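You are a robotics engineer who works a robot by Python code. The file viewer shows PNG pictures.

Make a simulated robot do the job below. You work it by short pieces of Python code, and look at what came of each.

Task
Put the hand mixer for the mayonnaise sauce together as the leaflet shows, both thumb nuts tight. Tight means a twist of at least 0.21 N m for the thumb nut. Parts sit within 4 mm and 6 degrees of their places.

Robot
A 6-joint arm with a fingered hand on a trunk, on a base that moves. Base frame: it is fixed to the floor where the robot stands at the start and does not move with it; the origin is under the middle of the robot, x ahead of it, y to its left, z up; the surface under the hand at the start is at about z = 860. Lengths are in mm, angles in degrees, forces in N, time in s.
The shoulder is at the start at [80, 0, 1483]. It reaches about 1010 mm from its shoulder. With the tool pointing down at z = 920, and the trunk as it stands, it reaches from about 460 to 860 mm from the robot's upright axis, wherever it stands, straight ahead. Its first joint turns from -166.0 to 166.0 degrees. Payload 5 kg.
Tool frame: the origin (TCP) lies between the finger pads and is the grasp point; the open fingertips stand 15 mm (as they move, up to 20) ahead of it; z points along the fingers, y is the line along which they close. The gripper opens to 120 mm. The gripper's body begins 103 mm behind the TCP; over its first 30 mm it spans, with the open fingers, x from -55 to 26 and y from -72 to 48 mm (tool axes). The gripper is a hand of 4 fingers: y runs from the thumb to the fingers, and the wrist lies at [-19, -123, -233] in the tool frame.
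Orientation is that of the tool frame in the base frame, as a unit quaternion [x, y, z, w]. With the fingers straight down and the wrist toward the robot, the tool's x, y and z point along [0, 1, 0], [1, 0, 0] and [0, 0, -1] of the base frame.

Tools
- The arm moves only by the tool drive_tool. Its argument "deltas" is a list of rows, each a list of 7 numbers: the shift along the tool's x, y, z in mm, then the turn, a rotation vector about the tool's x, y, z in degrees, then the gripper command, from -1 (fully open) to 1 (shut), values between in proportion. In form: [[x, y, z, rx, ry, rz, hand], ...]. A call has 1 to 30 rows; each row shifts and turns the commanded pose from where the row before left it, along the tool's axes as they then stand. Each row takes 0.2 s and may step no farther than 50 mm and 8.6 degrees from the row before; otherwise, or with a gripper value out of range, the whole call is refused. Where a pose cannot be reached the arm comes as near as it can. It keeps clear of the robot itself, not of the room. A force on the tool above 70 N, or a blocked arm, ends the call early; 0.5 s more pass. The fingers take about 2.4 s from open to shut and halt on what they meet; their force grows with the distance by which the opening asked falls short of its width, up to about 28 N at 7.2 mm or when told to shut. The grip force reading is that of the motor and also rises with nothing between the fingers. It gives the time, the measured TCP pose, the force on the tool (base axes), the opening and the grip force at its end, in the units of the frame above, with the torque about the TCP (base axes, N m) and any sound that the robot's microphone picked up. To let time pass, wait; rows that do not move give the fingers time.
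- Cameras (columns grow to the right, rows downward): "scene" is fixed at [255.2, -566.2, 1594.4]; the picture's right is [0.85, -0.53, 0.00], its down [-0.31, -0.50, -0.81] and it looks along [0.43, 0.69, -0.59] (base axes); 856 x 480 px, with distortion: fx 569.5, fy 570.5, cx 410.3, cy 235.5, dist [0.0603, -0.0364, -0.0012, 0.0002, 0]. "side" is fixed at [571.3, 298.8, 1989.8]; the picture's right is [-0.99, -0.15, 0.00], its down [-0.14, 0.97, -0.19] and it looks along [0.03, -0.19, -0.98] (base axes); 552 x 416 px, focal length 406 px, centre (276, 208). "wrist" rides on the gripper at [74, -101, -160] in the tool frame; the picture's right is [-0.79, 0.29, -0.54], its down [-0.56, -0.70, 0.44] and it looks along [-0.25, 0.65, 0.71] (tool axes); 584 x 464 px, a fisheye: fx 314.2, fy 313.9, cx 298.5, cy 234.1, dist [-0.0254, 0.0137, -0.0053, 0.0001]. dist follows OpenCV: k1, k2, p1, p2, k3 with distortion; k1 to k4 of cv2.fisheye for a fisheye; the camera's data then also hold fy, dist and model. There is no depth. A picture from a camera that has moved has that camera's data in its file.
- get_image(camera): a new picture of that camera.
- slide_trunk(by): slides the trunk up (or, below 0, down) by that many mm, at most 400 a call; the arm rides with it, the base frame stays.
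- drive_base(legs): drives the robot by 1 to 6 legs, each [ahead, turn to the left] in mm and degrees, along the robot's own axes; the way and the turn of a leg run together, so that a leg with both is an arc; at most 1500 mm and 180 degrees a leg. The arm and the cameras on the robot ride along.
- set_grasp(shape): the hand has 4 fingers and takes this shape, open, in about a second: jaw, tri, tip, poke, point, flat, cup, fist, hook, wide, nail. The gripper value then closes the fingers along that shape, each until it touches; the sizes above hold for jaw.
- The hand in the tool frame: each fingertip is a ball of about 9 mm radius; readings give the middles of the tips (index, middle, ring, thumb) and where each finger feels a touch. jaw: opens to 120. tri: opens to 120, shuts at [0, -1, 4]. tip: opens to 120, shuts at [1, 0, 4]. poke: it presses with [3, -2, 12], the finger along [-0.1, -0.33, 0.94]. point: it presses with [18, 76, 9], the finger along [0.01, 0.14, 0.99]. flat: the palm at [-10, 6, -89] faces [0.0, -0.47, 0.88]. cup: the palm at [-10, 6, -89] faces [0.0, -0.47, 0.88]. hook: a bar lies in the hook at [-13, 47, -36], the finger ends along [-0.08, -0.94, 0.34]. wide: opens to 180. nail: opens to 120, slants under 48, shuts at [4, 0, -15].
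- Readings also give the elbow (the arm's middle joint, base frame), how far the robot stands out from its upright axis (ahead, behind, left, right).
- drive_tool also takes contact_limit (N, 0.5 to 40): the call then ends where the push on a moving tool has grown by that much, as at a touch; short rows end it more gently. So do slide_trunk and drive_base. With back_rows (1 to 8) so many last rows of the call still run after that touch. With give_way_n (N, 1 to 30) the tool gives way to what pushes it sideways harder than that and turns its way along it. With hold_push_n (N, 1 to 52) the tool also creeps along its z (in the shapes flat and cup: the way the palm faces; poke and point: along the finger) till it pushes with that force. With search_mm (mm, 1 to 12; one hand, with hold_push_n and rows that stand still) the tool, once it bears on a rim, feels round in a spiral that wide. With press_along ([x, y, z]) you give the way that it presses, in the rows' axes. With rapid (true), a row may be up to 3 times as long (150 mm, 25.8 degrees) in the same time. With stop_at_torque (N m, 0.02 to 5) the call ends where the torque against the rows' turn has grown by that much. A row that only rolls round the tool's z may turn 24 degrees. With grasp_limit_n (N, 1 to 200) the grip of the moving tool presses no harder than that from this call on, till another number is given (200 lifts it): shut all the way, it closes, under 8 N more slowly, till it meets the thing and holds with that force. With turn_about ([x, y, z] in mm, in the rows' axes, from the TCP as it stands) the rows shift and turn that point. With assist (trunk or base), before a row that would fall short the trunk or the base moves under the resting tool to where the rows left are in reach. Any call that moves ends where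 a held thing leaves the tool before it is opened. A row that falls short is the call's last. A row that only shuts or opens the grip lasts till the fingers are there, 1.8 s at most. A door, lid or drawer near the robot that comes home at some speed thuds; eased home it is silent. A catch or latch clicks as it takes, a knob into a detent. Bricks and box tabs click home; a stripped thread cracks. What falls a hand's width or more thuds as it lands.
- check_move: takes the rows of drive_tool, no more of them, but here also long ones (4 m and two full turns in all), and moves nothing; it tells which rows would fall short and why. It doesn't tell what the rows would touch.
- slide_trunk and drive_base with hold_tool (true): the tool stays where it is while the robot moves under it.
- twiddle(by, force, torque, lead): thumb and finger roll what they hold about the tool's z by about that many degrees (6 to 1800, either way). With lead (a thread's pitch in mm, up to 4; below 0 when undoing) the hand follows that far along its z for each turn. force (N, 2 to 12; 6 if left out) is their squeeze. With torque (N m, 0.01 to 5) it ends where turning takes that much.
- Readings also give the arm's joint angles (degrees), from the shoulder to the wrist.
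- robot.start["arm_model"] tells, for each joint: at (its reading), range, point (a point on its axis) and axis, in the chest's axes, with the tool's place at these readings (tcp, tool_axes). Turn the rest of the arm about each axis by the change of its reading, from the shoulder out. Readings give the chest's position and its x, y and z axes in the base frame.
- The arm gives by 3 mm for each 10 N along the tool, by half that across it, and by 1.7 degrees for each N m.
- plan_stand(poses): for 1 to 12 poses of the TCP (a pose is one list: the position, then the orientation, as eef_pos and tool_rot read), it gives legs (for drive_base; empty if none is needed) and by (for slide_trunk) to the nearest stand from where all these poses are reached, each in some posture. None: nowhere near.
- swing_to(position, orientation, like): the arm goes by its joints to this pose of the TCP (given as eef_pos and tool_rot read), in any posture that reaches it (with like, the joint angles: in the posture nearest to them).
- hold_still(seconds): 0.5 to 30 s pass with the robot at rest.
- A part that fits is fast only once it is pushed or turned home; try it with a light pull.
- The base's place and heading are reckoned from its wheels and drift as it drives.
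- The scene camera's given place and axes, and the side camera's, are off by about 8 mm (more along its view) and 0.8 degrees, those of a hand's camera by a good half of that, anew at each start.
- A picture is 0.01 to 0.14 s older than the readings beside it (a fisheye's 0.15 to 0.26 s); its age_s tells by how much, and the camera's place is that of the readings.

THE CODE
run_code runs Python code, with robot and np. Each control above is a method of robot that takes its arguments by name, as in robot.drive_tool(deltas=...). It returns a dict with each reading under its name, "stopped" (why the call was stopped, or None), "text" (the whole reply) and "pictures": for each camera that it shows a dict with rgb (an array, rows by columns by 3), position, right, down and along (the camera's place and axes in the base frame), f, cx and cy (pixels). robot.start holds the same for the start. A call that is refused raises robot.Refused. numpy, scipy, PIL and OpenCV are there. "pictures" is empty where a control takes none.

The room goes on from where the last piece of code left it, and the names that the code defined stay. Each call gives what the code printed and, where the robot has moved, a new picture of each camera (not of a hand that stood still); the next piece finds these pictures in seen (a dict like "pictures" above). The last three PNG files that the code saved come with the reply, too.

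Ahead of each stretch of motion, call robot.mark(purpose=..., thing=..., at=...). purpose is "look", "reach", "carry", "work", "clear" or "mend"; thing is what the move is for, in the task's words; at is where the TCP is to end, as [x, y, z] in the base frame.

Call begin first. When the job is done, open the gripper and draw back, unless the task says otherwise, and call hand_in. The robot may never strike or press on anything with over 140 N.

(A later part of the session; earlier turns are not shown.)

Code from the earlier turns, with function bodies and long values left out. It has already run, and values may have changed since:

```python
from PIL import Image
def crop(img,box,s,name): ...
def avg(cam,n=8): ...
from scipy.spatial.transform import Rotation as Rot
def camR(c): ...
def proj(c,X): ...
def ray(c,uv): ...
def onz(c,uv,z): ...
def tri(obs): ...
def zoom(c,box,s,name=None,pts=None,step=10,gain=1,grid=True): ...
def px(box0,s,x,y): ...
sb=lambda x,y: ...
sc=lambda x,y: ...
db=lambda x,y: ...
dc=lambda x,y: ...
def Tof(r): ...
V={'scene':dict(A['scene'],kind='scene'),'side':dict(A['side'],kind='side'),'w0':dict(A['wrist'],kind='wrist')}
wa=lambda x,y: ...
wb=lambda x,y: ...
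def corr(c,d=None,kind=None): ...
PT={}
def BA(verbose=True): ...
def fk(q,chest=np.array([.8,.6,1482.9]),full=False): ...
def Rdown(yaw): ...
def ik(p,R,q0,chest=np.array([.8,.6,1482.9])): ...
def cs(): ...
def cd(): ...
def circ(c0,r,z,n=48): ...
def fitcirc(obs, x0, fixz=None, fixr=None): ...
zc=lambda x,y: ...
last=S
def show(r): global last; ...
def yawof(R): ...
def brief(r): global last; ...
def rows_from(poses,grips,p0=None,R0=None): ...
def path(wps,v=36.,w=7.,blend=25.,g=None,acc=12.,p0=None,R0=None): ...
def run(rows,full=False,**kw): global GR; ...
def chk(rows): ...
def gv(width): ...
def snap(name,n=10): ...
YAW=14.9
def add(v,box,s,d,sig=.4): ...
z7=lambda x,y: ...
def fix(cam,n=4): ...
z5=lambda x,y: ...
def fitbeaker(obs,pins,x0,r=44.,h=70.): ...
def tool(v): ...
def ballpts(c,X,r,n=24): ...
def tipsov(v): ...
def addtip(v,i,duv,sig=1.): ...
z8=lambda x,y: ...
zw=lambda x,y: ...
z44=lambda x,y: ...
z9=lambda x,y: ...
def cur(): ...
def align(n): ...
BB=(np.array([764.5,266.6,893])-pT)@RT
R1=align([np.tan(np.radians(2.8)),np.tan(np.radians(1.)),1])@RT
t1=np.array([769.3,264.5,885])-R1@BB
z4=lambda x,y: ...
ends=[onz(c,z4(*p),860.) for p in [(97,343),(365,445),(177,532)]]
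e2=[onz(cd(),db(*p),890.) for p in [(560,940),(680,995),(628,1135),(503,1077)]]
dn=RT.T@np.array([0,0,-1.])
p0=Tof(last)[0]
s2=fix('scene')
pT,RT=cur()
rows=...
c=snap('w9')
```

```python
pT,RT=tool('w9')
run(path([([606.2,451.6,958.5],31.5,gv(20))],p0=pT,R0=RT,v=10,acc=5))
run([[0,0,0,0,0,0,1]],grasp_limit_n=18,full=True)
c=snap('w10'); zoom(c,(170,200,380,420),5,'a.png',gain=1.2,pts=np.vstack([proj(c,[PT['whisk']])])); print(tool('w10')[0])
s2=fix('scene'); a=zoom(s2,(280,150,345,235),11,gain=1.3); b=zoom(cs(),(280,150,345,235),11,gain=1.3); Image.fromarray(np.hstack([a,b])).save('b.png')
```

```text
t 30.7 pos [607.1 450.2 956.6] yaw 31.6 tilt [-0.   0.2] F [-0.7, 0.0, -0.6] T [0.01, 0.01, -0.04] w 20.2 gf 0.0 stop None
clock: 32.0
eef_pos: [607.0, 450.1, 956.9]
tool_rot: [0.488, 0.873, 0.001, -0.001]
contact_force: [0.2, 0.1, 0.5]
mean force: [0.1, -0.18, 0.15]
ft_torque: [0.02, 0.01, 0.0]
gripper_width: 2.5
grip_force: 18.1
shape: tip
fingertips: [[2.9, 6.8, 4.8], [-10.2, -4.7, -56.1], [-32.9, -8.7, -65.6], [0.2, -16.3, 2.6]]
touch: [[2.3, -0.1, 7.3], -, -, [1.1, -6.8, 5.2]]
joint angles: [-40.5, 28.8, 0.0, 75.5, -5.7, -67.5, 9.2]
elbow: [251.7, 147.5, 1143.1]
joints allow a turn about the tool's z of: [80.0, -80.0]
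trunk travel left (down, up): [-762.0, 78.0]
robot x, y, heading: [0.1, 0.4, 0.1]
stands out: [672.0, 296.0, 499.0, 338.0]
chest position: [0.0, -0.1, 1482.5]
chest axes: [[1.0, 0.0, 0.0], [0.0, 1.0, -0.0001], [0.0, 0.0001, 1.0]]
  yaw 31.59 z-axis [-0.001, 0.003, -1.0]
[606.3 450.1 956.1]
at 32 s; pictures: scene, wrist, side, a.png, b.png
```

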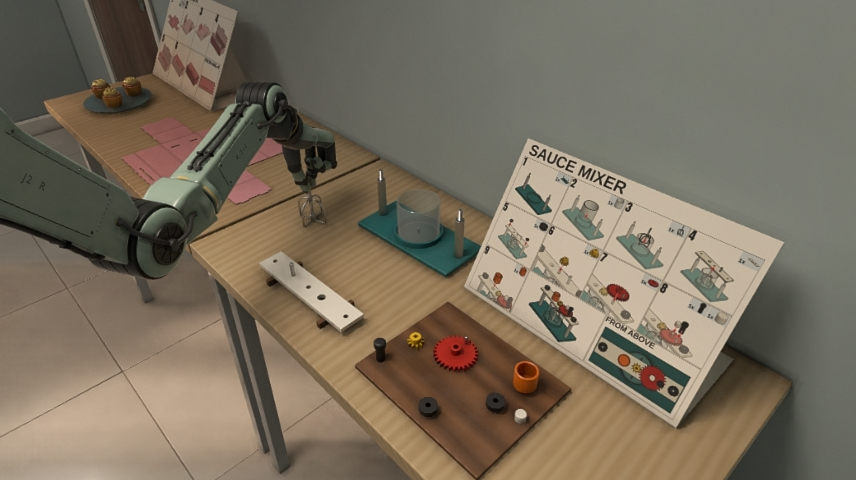

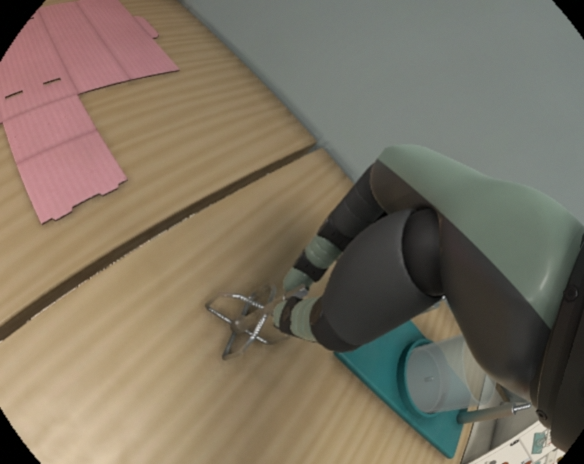

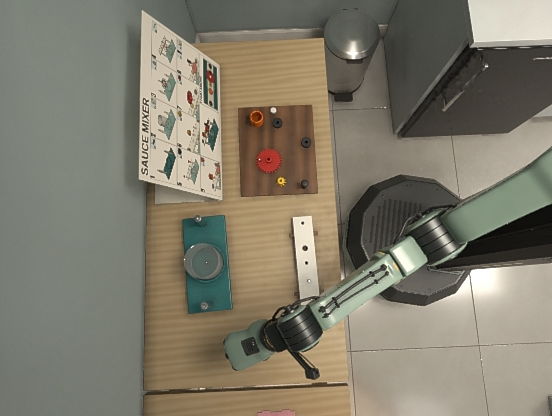

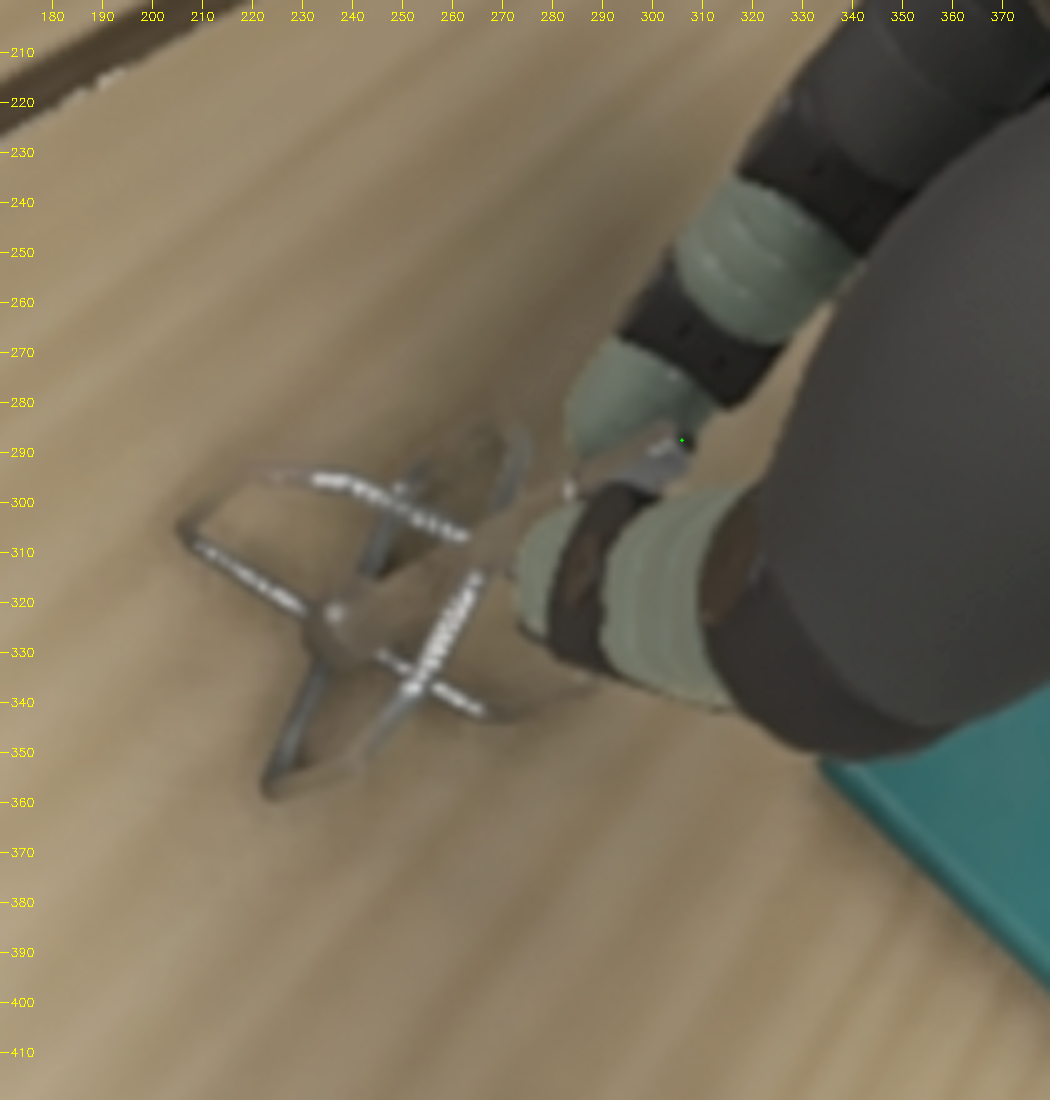

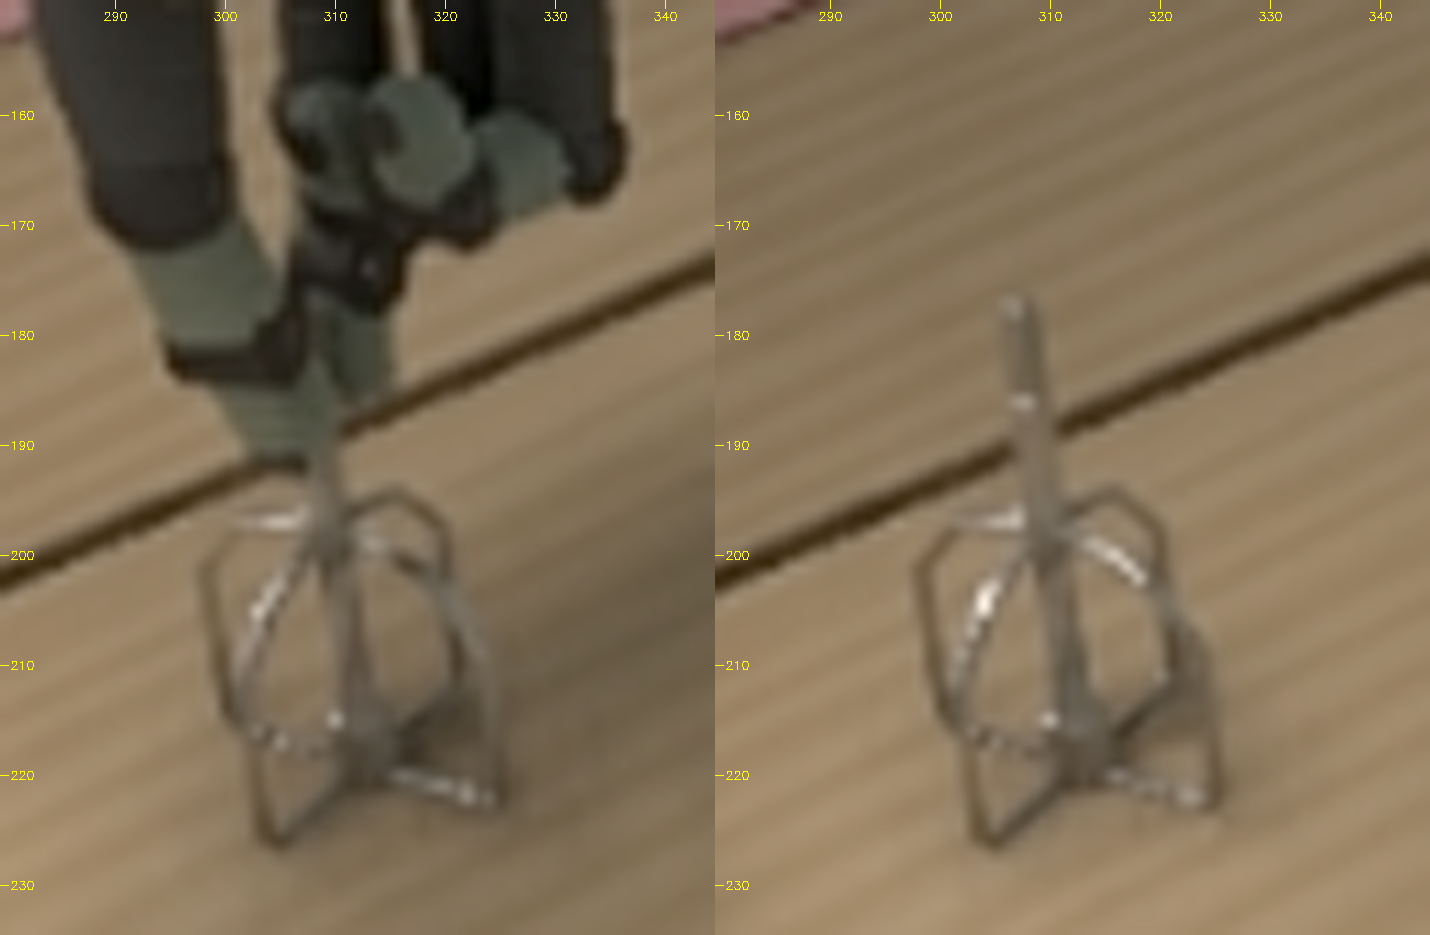

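```python
robot.mark(purpose='carry',thing='whisk',at=[769,264,972])
pT,RT=tool('w10')
rows=path([([606,448,1020],31.5),([670,335,1078],22.),([769.5,262.5,1078],YAW),([769.5,262.5,1060],YAW)],p0=pT,R0=RT,v=28,acc=7,blend=28); chk(rows); run(rows,full=True)
c=snap('w11',16); zoom(c,(185,260,325,400),8,'a.png',gain=1.2,pts=np.vstack([proj(c,[PT['pin2']])])); print(tool('w11')[0])
s2=fix('scene'); zoom(s2,(385,125,455,245),9,'b.png',gain=1.3)
```

```text
every row is in reach
fingertips at the last pose, as now bent (base frame): [[776.0, 268.0, 1057.0], [769.0, 251.0, 1118.0], [770.0, 229.0, 1128.0], [754.0, 259.0, 1059.0]]
clock: 32.9
eef_pos: [607.9, 450.7, 960.5]
tool_rot: [0.488, 0.873, 0.001, -0.001]
contact_force: [0.4, 0.1, -0.8]
ft_torque: [0.02, -0.01, -0.04]
gripper_width: 0.0
grip_force: 13.6
shape: tip
fingertips: [[3.4, 5.3, 4.8], [-10.2, -4.7, -56.1], [-32.9, -8.7, -65.6], [-1.2, -9.9, 3.7]]
joint angles: [-40.5, 28.9, 0.0, 75.8, -5.6, -68.1, 9.2]
elbow: [253.9, 152.5, 1146.0]
joints allow a turn about the tool's z of: [80.0, -80.0]
trunk travel left (down, up): [-762.0, 78.0]
robot x, y, heading: [0.1, 0.4, 0.1]
stands out: [673.0, 296.0, 499.0, 338.0]
chest position: [0.2, 0.0, 1482.5]
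chest axes: [[1.0, 0.0, -0.0002], [0.0, 1.0, -0.0002], [0.0002, 0.0002, 1.0]]
stopped in row 2: the held thing left the tool; the commanded pose is now the measured one
  yaw 31.59 z-axis [-0.001, 0.003, -1.0]
[606.8 451.9 961.7]
at 33 s; pictures: scene, wrist, side, a.png, b.png
```

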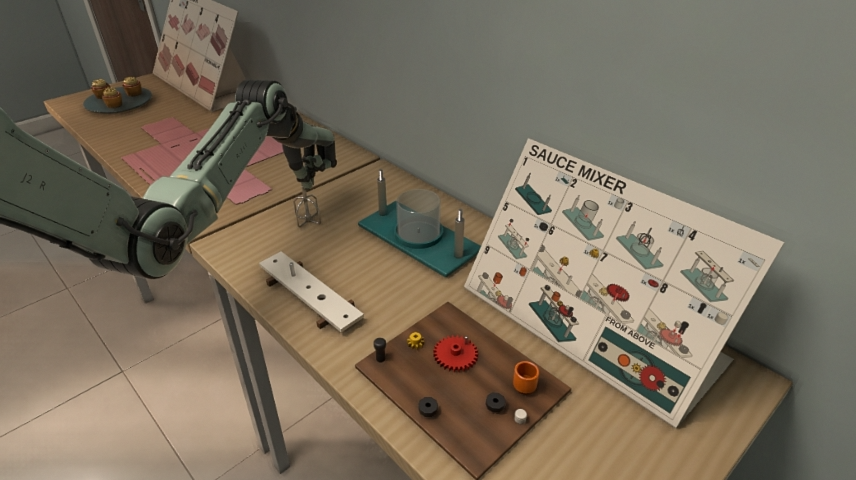

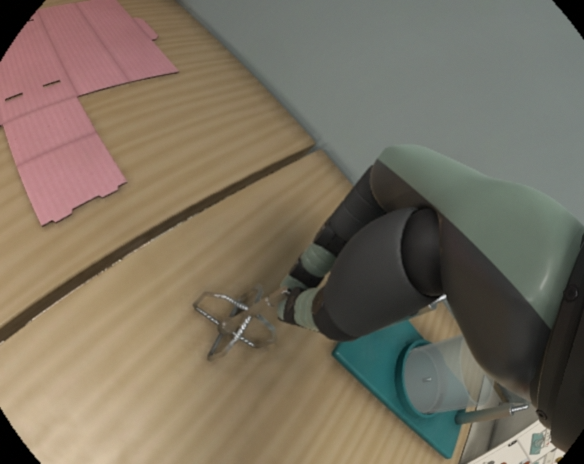

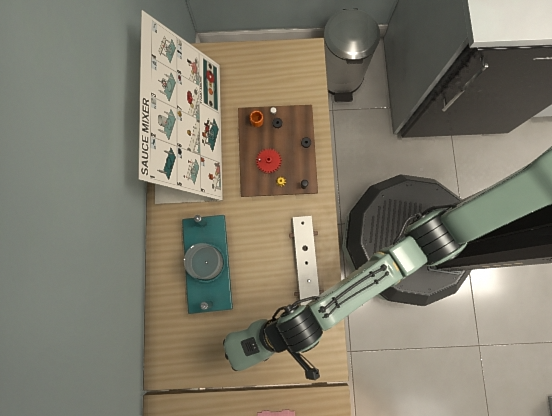

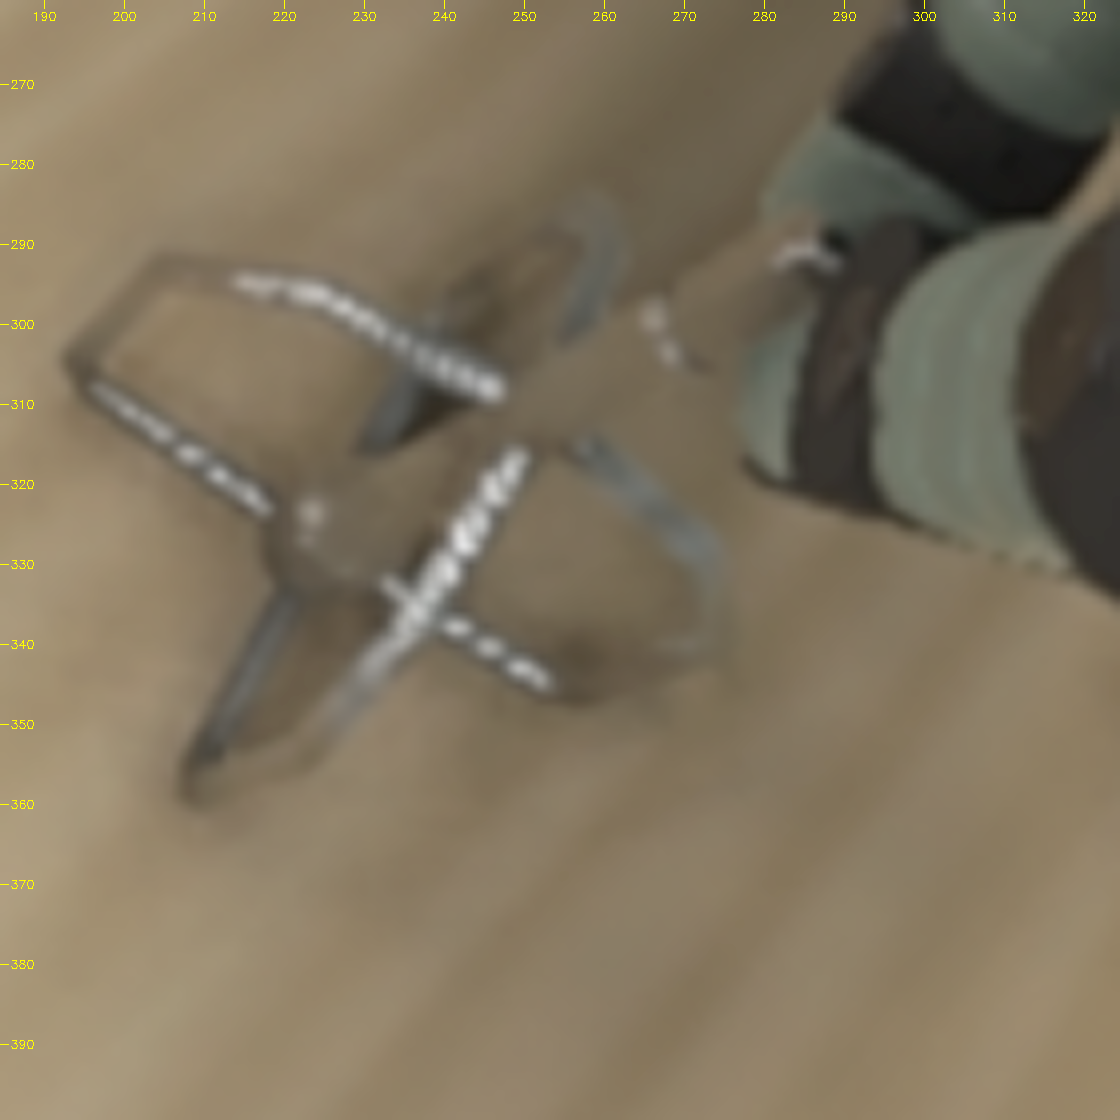

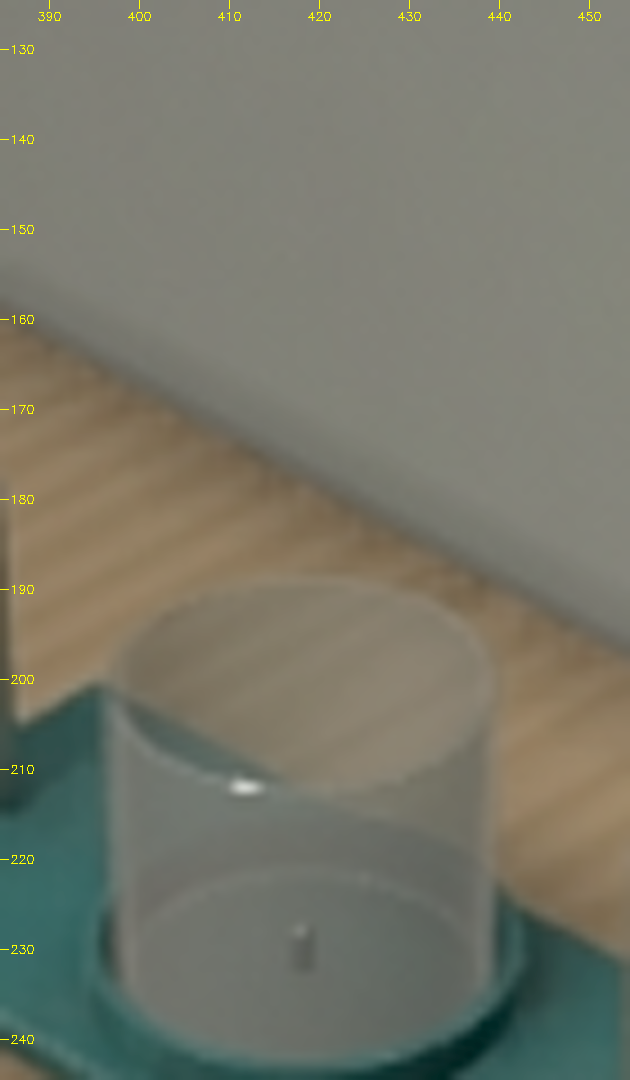

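```python
zoom(s2,(280,160,345,235),14,'b.png',gain=1.3)
c=corr(V['w11']); zz=lambda x,y:px((185,260),8,x,y)
en=[onz(c,zz(*p),860.5) for p in [(72,362),(565,697),(190,790)]]; print(en,(en[0]+en[1])/2,np.degrees(np.arctan2(*(en[1]-en[0])[1::-1])),np.linalg.norm(en[1]-en[0]))
print(onz(c,zz(820,250),966.9))
c=corr(V['w10']); zz=lambda x,y:px((170,200),5,x,y)
en=[onz(c,zz(*p),860.5) for p in [(183,528),(500,718),(268,792)]]; print(en,(en[0]+en[1])/2,np.degrees(np.arctan2(*(en[1]-en[0])[1::-1])),np.linalg.norm(en[1]-en[0]))
```

```text
[array([580.3, 487.9, 860.5]), array([611.4, 428.2, 860.5]), array([566.7, 441.6, 860.5])] [595.8 458.1 860.5] -62.45030292661245 67.31462491805772
[596.6 457.5 966.9]
[array([587.9, 480.2, 860.5]), array([622.8, 422.3, 860.5]), array([576.2, 433.8, 860.5])] [605.4 451.2 860.5] -59.002468100799916 67.57696460565607
at 33 s; pictures: b.png
```

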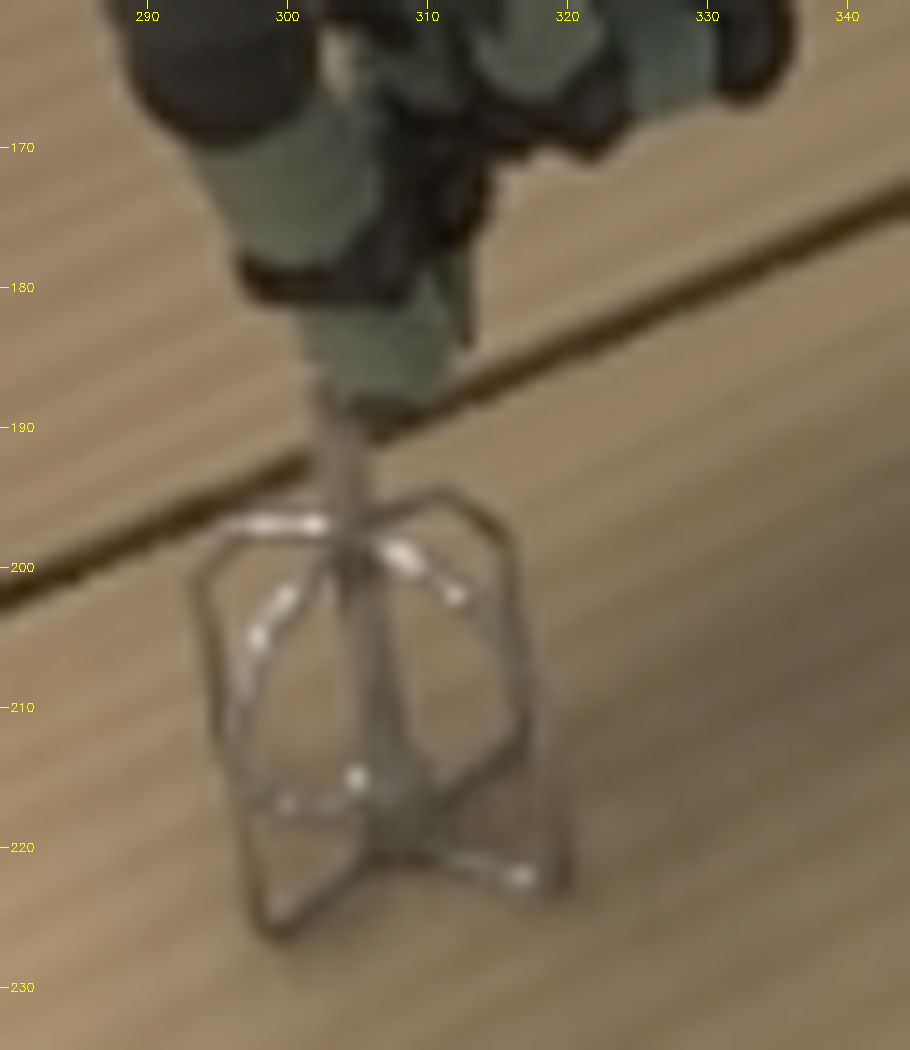

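```python
WH=np.array([596.,457.8,966.9]); WY=27.5
robot.mark(purpose='mend',thing='whisk',at=[596.5,457.5,956])
run([[0,0,0,0,0,0,gv(40)]])
brief(robot.set_grasp(shape='tri')); GR=-1.
pT,RT=cur()
tg=WH-Rdown(WY)@np.array([0,-1,0]); tg[2]=956.
run(path([(tg,WY,gv(60))],p0=pT,R0=RT,v=6,acc=3,w=2)+[[0,0,0,0,0,0,gv(22)]],full=True)
c=snap('w12'); zoom(c,(170,200,380,420),5,'a.png',gain=1.2,pts=np.vstack([proj(c,[WH]),tipsov('w12')])); pT,RT=tool('w12'); print(pT,(WH-pT)@RT)
```

```text
t 34.2 pos [607.8 450.6 960.7] yaw 31.6 tilt [-0.   0.2] F [-0.5, 0.6, 0.0] T [-0.02, 0.01, -0.02] w 39.2 gf 0.1 stop None
t 35.1 pos [607.8 450.6 960.6] yaw 31.6 tilt [-0.   0.2] F [0.0, -0.1, 0.0] T [0.0, -0.01, -0.02] w 110.5 gf 0.0 stop None
clock: 38.9
eef_pos: [597.3, 456.1, 955.3]
tool_rot: [0.517, 0.856, 0.002, -0.001]
contact_force: [-0.7, 0.6, -0.8]
ft_torque: [-0.02, -0.03, 0.01]
gripper_width: 23.2
grip_force: 0.1
shape: tri
fingertips: [[11.8, 17.7, 4.1], [-11.3, 19.2, 4.0], [-32.4, -7.2, -65.2], [-0.6, -20.3, 2.2]]
joint angles: [-42.4, 28.3, 0.0, 75.9, -9.4, -68.3, 15.5]
elbow: [246.4, 153.6, 1143.5]
joints allow a turn about the tool's z of: [80.0, -90.0]
trunk travel left (down, up): [-762.0, 78.0]
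robot x, y, heading: [0.1, 0.4, 0.1]
stands out: [667.0, 296.0, 504.0, 338.0]
chest position: [0.0, -0.1, 1482.5]
chest axes: [[1.0, 0.0, -0.0001], [0.0, 1.0, -0.0001], [0.0001, 0.0001, 1.0]]
  yaw 27.74 z-axis [0.0, 0.004, -1.0]
[596.3 457.9 955.5] [  0.1  -0.3 -11.4]
at 39 s; pictures: scene, wrist, side, a.png
```

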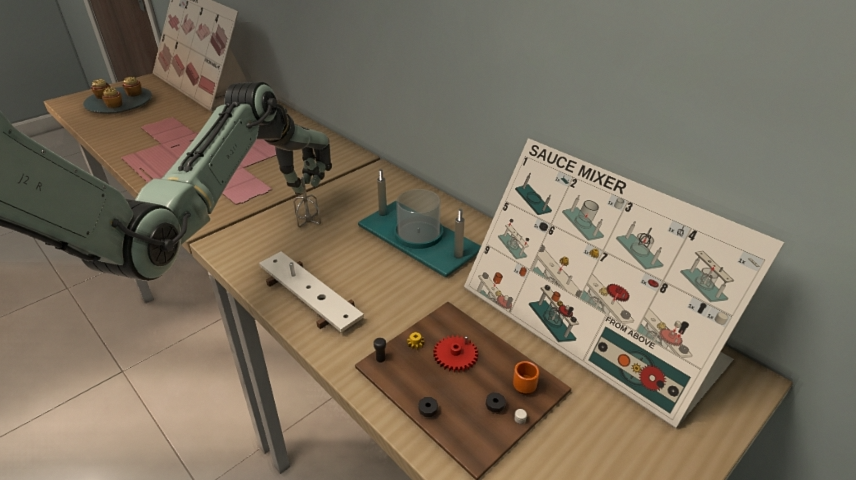

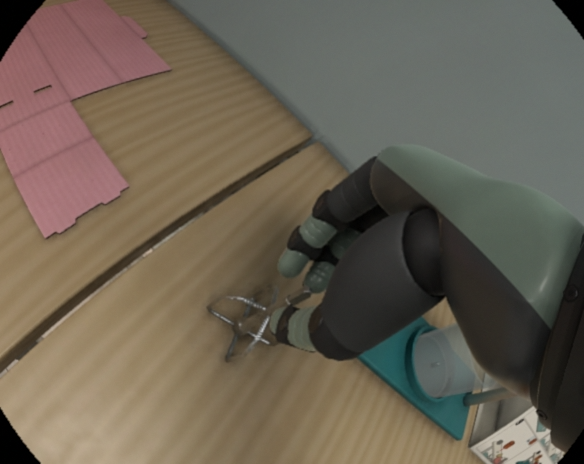

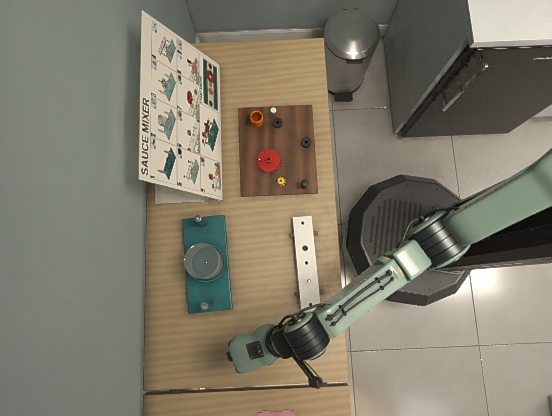

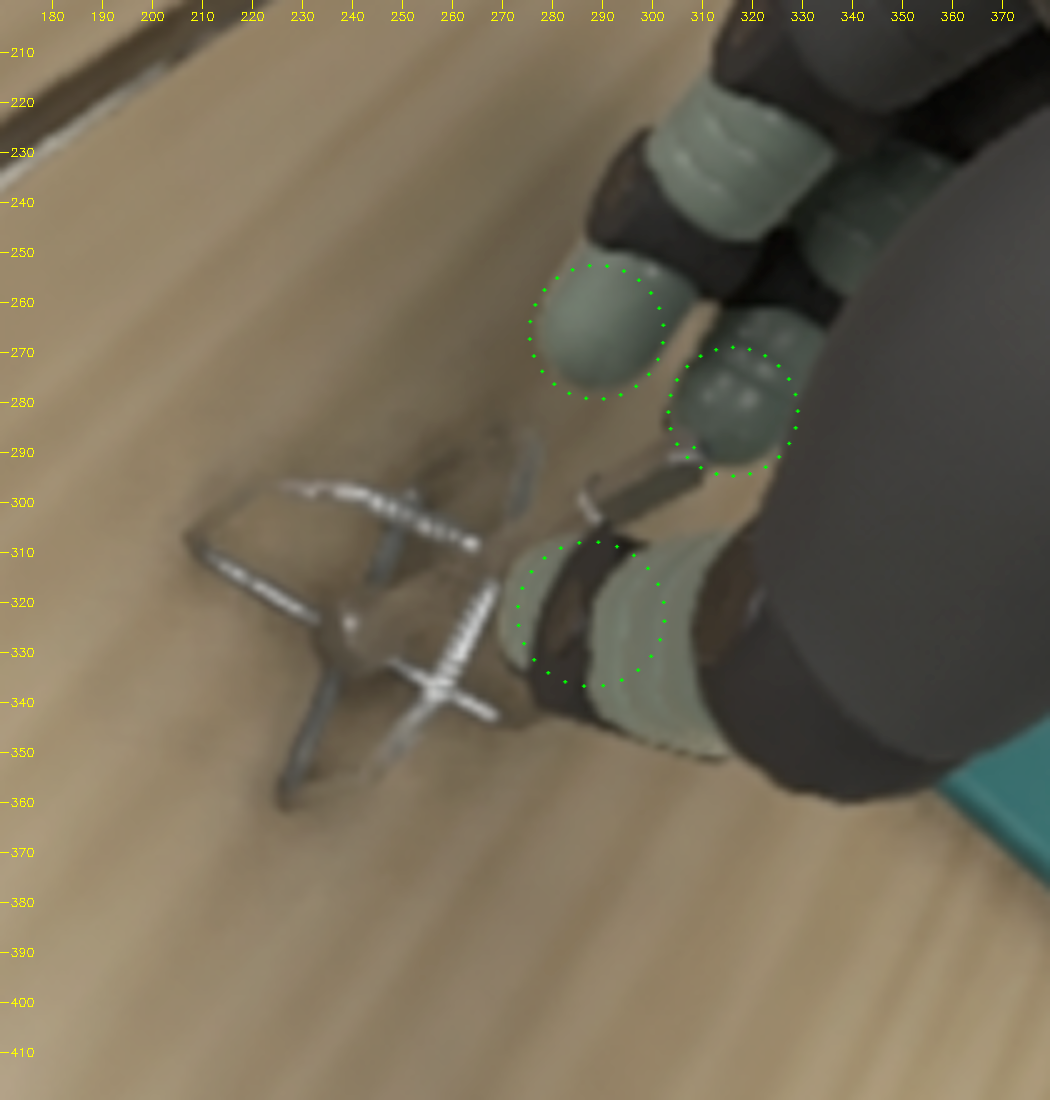

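```python
pT,RT=tool('w12')
run(path([(pT+[0,0,28],WY,gv(40))],p0=pT,R0=RT,v=16,acc=10))
brief(robot.set_grasp(shape='tip')); GR=-1.
pT,RT=cur()
tg=WH-Rdown(WY)@np.array([1.2,-.5,0]); tg[2]=958.
rows=path([(tg,WY)],p0=pT,R0=RT,v=5,acc=3,g=gv(18)); run(rows+[[0,0,0,0,0,0,gv(18)]]*2,full=True)
c=snap('w13'); zoom(c,(255,250,335,345),10,'a.png',gain=1.2,pts=np.vstack([proj(c,[WH]),tipsov('w13')])); pT,RT=tool('w13'); print(pT,(WH-pT)@RT)
s2=fix('scene'); zoom(s2,(280,160,345,235),14,'b.png',gain=1.3)
```

```text
t 40.0 pos [597.6 455.8 983.1] yaw 27.2 tilt [ 0.5 -0. ] F [-0.9, -0.2, -0.7] T [-0.02, -0.01, 0.0] w 37.3 gf 0.2 stop None
t 40.9 pos [597.6 455.8 983. ] yaw 27.2 tilt [ 0.5 -0. ] F [-0.4, 0.0, 0.0] T [0.02, -0.01, 0.02] w 115.0 gf 0.1 stop None
clock: 43.0
eef_pos: [596.5, 456.4, 957.5]
tool_rot: [0.518, 0.855, -0.004, 0.001]
contact_force: [-0.3, -0.1, -0.2]
mean force: [0.2, -0.05, 0.14]
ft_torque: [0.01, -0.01, 0.03]
gripper_width: 19.9
grip_force: 10.9
shape: tip
fingertips: [[1.9, 18.5, 4.7], [-12.3, -4.6, -55.8], [-32.5, -9.9, -65.7], [-0.1, -21.0, 3.6]]
joint angles: [-42.6, 28.6, 0.0, 76.1, -9.8, -69.3, 15.6]
elbow: [247.1, 154.5, 1143.2]
joints allow a turn about the tool's z of: [80.0, -90.0]
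trunk travel left (down, up): [-762.0, 78.0]
robot x, y, heading: [0.1, 0.4, 0.1]
stands out: [660.0, 296.0, 505.0, 338.0]
chest position: [-0.1, -0.1, 1482.5]
chest axes: [[1.0, 0.0, 0.0], [0.0, 1.0, -0.0001], [0.0, 0.0001, 1.0]]
  yaw 27.58 z-axis [-0.002, -0.008, -1.0]
[597.1 457.8 958.9] [ 0.5 -1.  -8. ]
at 43 s; pictures: scene, wrist, side, a.png, b.png
```

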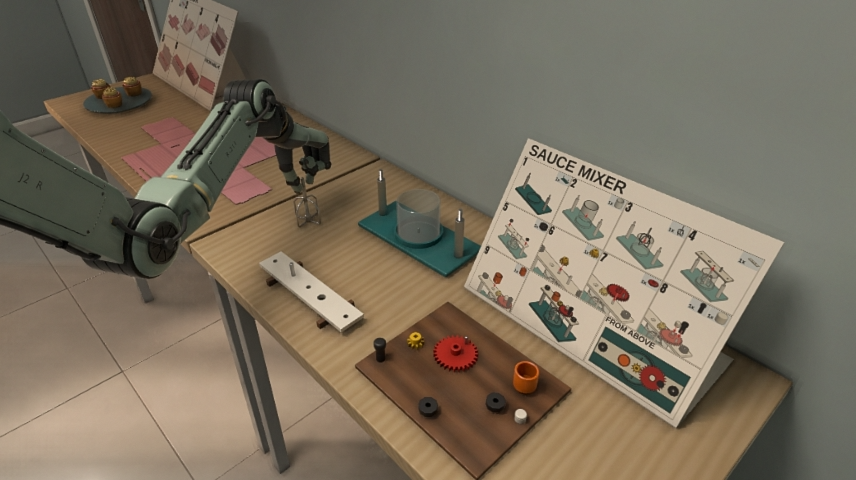

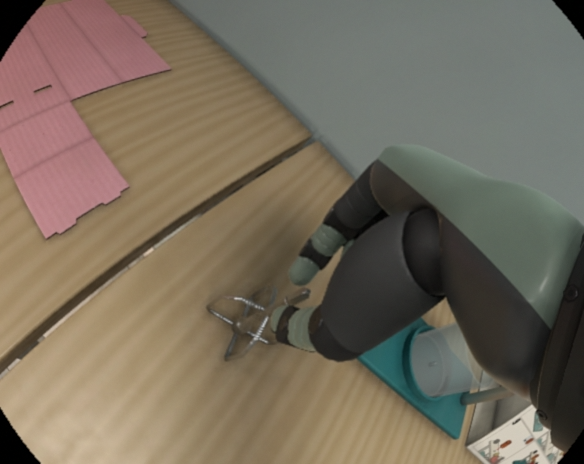

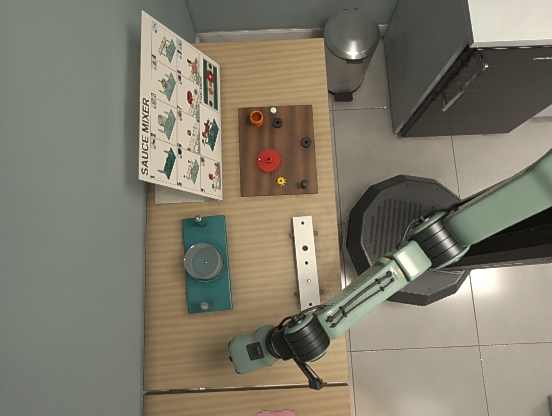

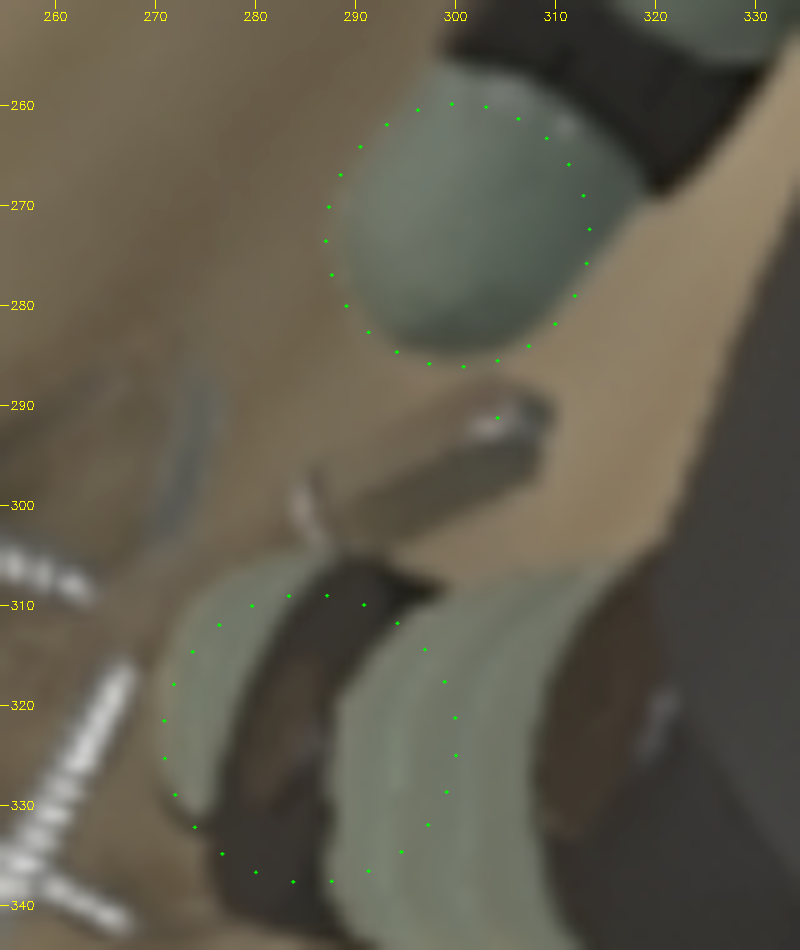

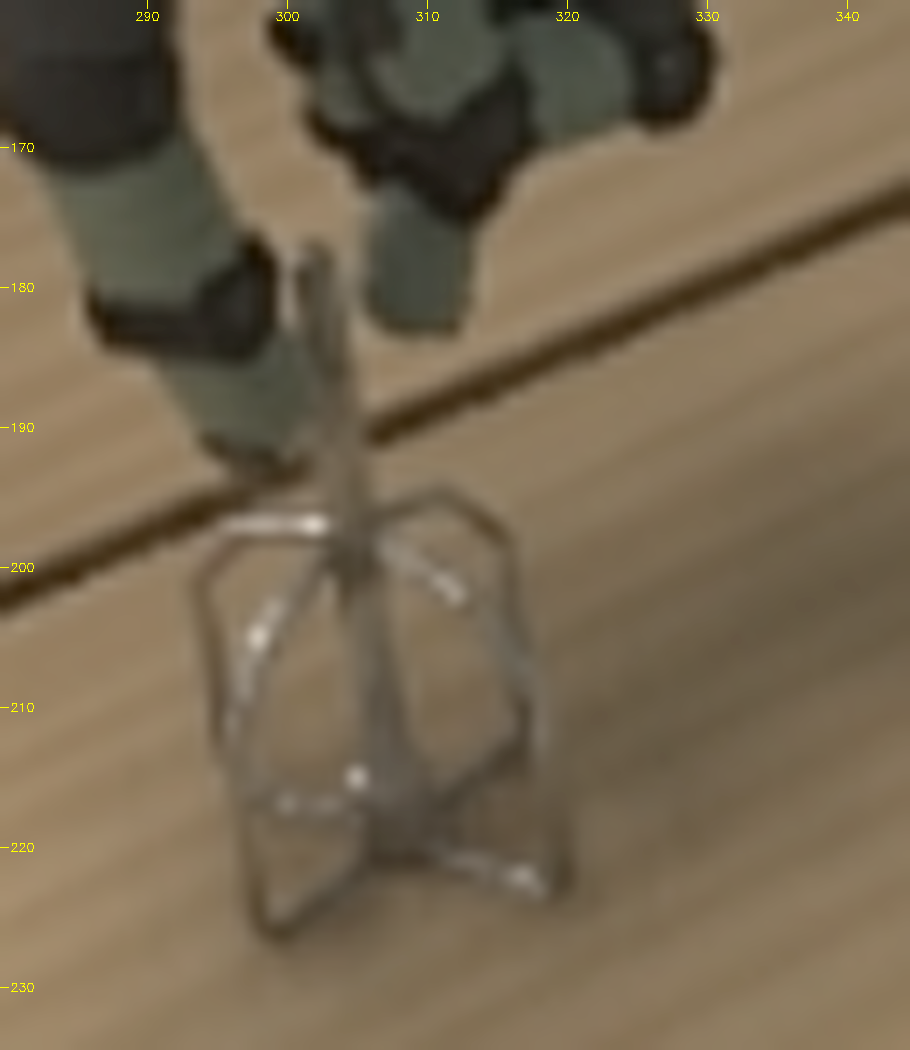

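```python
run([[-1.0,0,1.5,0,0,0,gv(12)]])
run([[0,0,0,0,0,0,1]],grasp_limit_n=5,full=True)
ca=snap('w14',6)
run([[0,0,-2,0,0,0,1]]*3+[[0,0,0,0,0,0,1]]*3,full=True)
cb=snap('w15',6)
Image.fromarray(np.hstack([zoom(k,(200,250,335,370),6,gain=1.2) for k in (ca,cb)])).save('a.png')
s2=fix('scene'); zoom(s2,(280,160,345,235),14,'b.png',gain=1.3)
```

```text
t 43.7 pos [596.5 457.4 956.4] yaw 27.6 tilt [-0.1 -0.5] F [-0.1, 0.4, -0.4] T [-0.01, 0.01, 0.0] w 14.0 gf 0.0 stop None
clock: 45.3
eef_pos: [596.5, 457.5, 956.2]
tool_rot: [0.518, 0.855, -0.004, 0.001]
contact_force: [-0.1, -0.6, -0.1]
mean force: [-0.14, -0.03, 0.16]
ft_torque: [0.0, -0.02, -0.01]
gripper_width: 3.2
grip_force: 5.3
shape: tip
fingertips: [[3.8, 8.5, 4.6], [-11.6, -4.9, -62.3], [-32.9, -8.2, -71.8], [-0.5, -13.9, 3.6]]
touch: [[1.6, 0.7, 5.6], -, -, [0.4, -6.0, 5.9]]
joint angles: [-42.7, 28.6, 0.0, 75.8, -9.8, -69.0, 15.6]
elbow: [247.1, 154.5, 1143.2]
joints allow a turn about the tool's z of: [80.0, -80.0]
trunk travel left (down, up): [-762.0, 78.0]
robot x, y, heading: [0.1, 0.4, 0.1]
stands out: [660.0, 296.0, 505.0, 338.0]
chest position: [0.0, -0.1, 1482.5]
chest axes: [[1.0, 0.0, 0.0], [0.0, 1.0, -0.0002], [0.0, 0.0002, 1.0]]
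  yaw 27.58 z-axis [-0.002, -0.008, -1.0]
clock: 46.6
eef_pos: [598.3, 457.9, 964.2]
tool_rot: [0.518, 0.855, -0.004, 0.001]
contact_force: [-0.2, -1.2, -0.9]
mean force: [0.19, -0.03, -0.27]
ft_torque: [-0.01, -0.01, -0.01]
gripper_width: 3.1
grip_force: 4.8
shape: tip
fingertips: [[3.8, 8.5, 4.6], [-10.4, -4.2, -67.5], [-33.2, -6.3, -76.4], [-0.5, -13.9, 3.6]]
touch: [[0.9, 1.3, 5.9], -, -, [-0.5, -5.6, 6.1]]
joint angles: [-42.6, 28.8, 0.0, 76.5, -9.7, -69.9, 15.4]
elbow: [249.8, 155.6, 1147.4]
joints allow a turn about the tool's z of: [80.0, -90.0]
trunk travel left (down, up): [-762.0, 78.0]
robot x, y, heading: [0.1, 0.4, 0.1]
stands out: [661.0, 296.0, 505.0, 338.0]
chest position: [0.0, 0.0, 1482.5]
chest axes: [[1.0, 0.0, -0.0001], [0.0, 1.0, -0.0002], [0.0001, 0.0002, 1.0]]
  yaw 27.58 z-axis [-0.002, -0.008, -1.0]
at 47 s; pictures: scene, wrist, side, a.png, b.png
```

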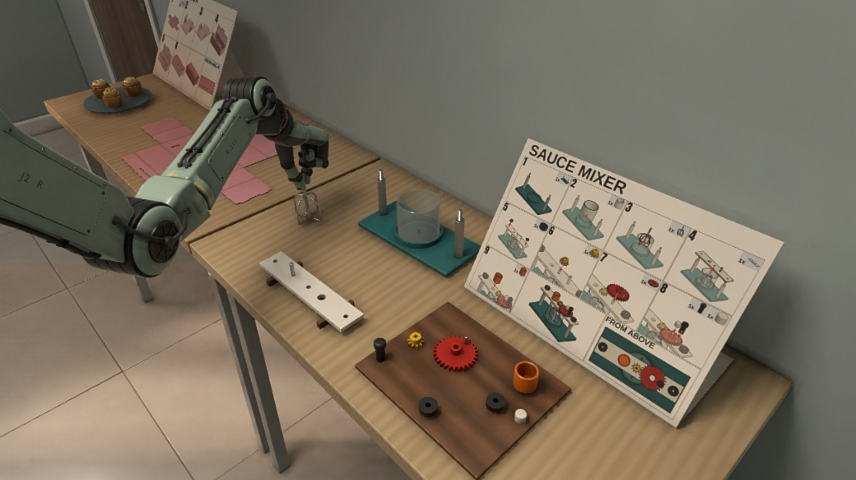

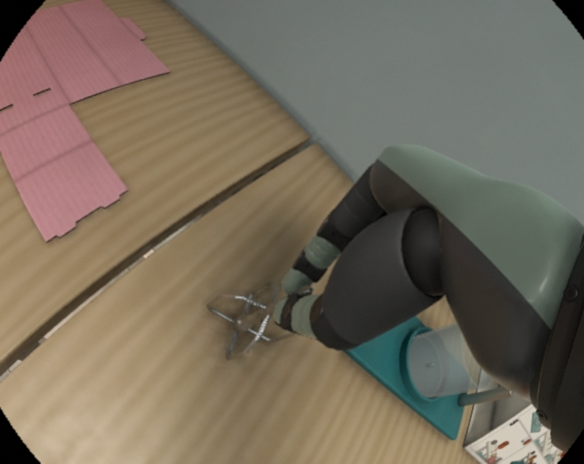

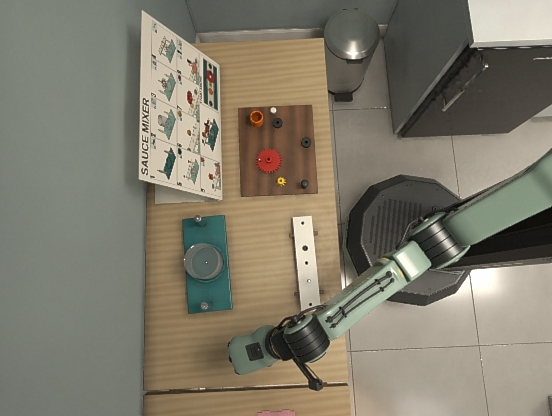

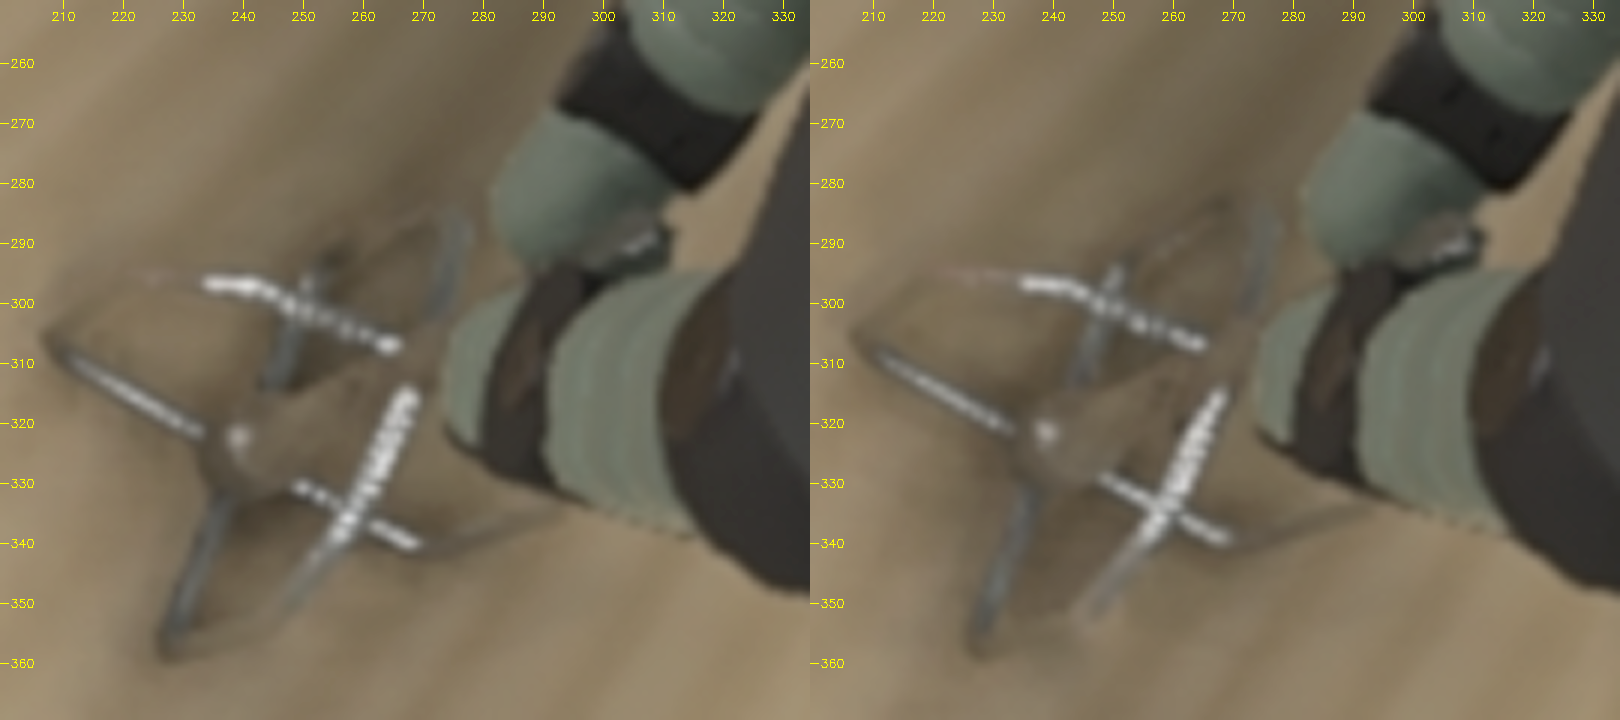

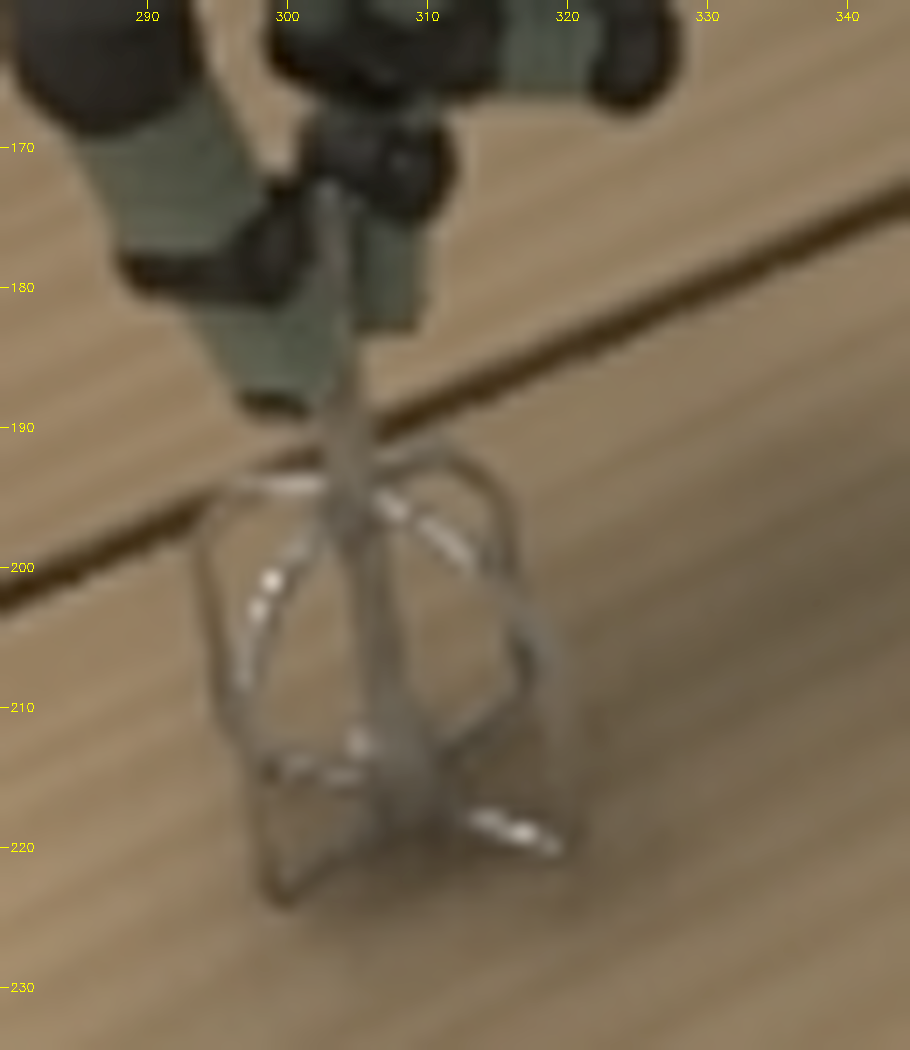

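```python
show(robot.hold_still(seconds=2))
cc=snap('w16',8)
Image.fromarray(np.hstack([zoom(k,(240,265,325,345),9,gain=1.3) for k in (cb,cc)])).save('a.png')
```

```text
clock: 48.6
eef_pos: [598.4, 457.9, 964.0]
tool_rot: [0.518, 0.855, -0.004, 0.001]
contact_force: [0.2, 0.6, -1.1]
mean force: [0.04, -0.16, -0.75]
ft_torque: [0.01, 0.03, 0.01]
gripper_width: 3.1
grip_force: 5.2
shape: tip
fingertips: [[3.8, 8.5, 4.6], [-10.4, -4.2, -67.5], [-33.2, -6.3, -76.4], [-0.5, -13.9, 3.6]]
touch: [[0.5, 0.7, 6.0], -, -, [-0.5, -5.7, 5.2]]
joint angles: [-42.6, 28.8, 0.0, 76.5, -9.7, -69.9, 15.4]
elbow: [249.8, 155.6, 1147.4]
trunk travel left (down, up): [-762.0, 78.0]
robot x, y, heading: [0.1, 0.4, 0.1]
stands out: [661.0, 296.0, 505.0, 338.0]
chest position: [0.1, 0.0, 1482.5]
chest axes: [[1.0, 0.0, -0.0001], [0.0, 1.0, -0.0002], [0.0001, 0.0002, 1.0]]
  yaw 27.58 z-axis [-0.002, -0.008, -1.0]
at 49 s; pictures: scene, wrist, side, a.png
```

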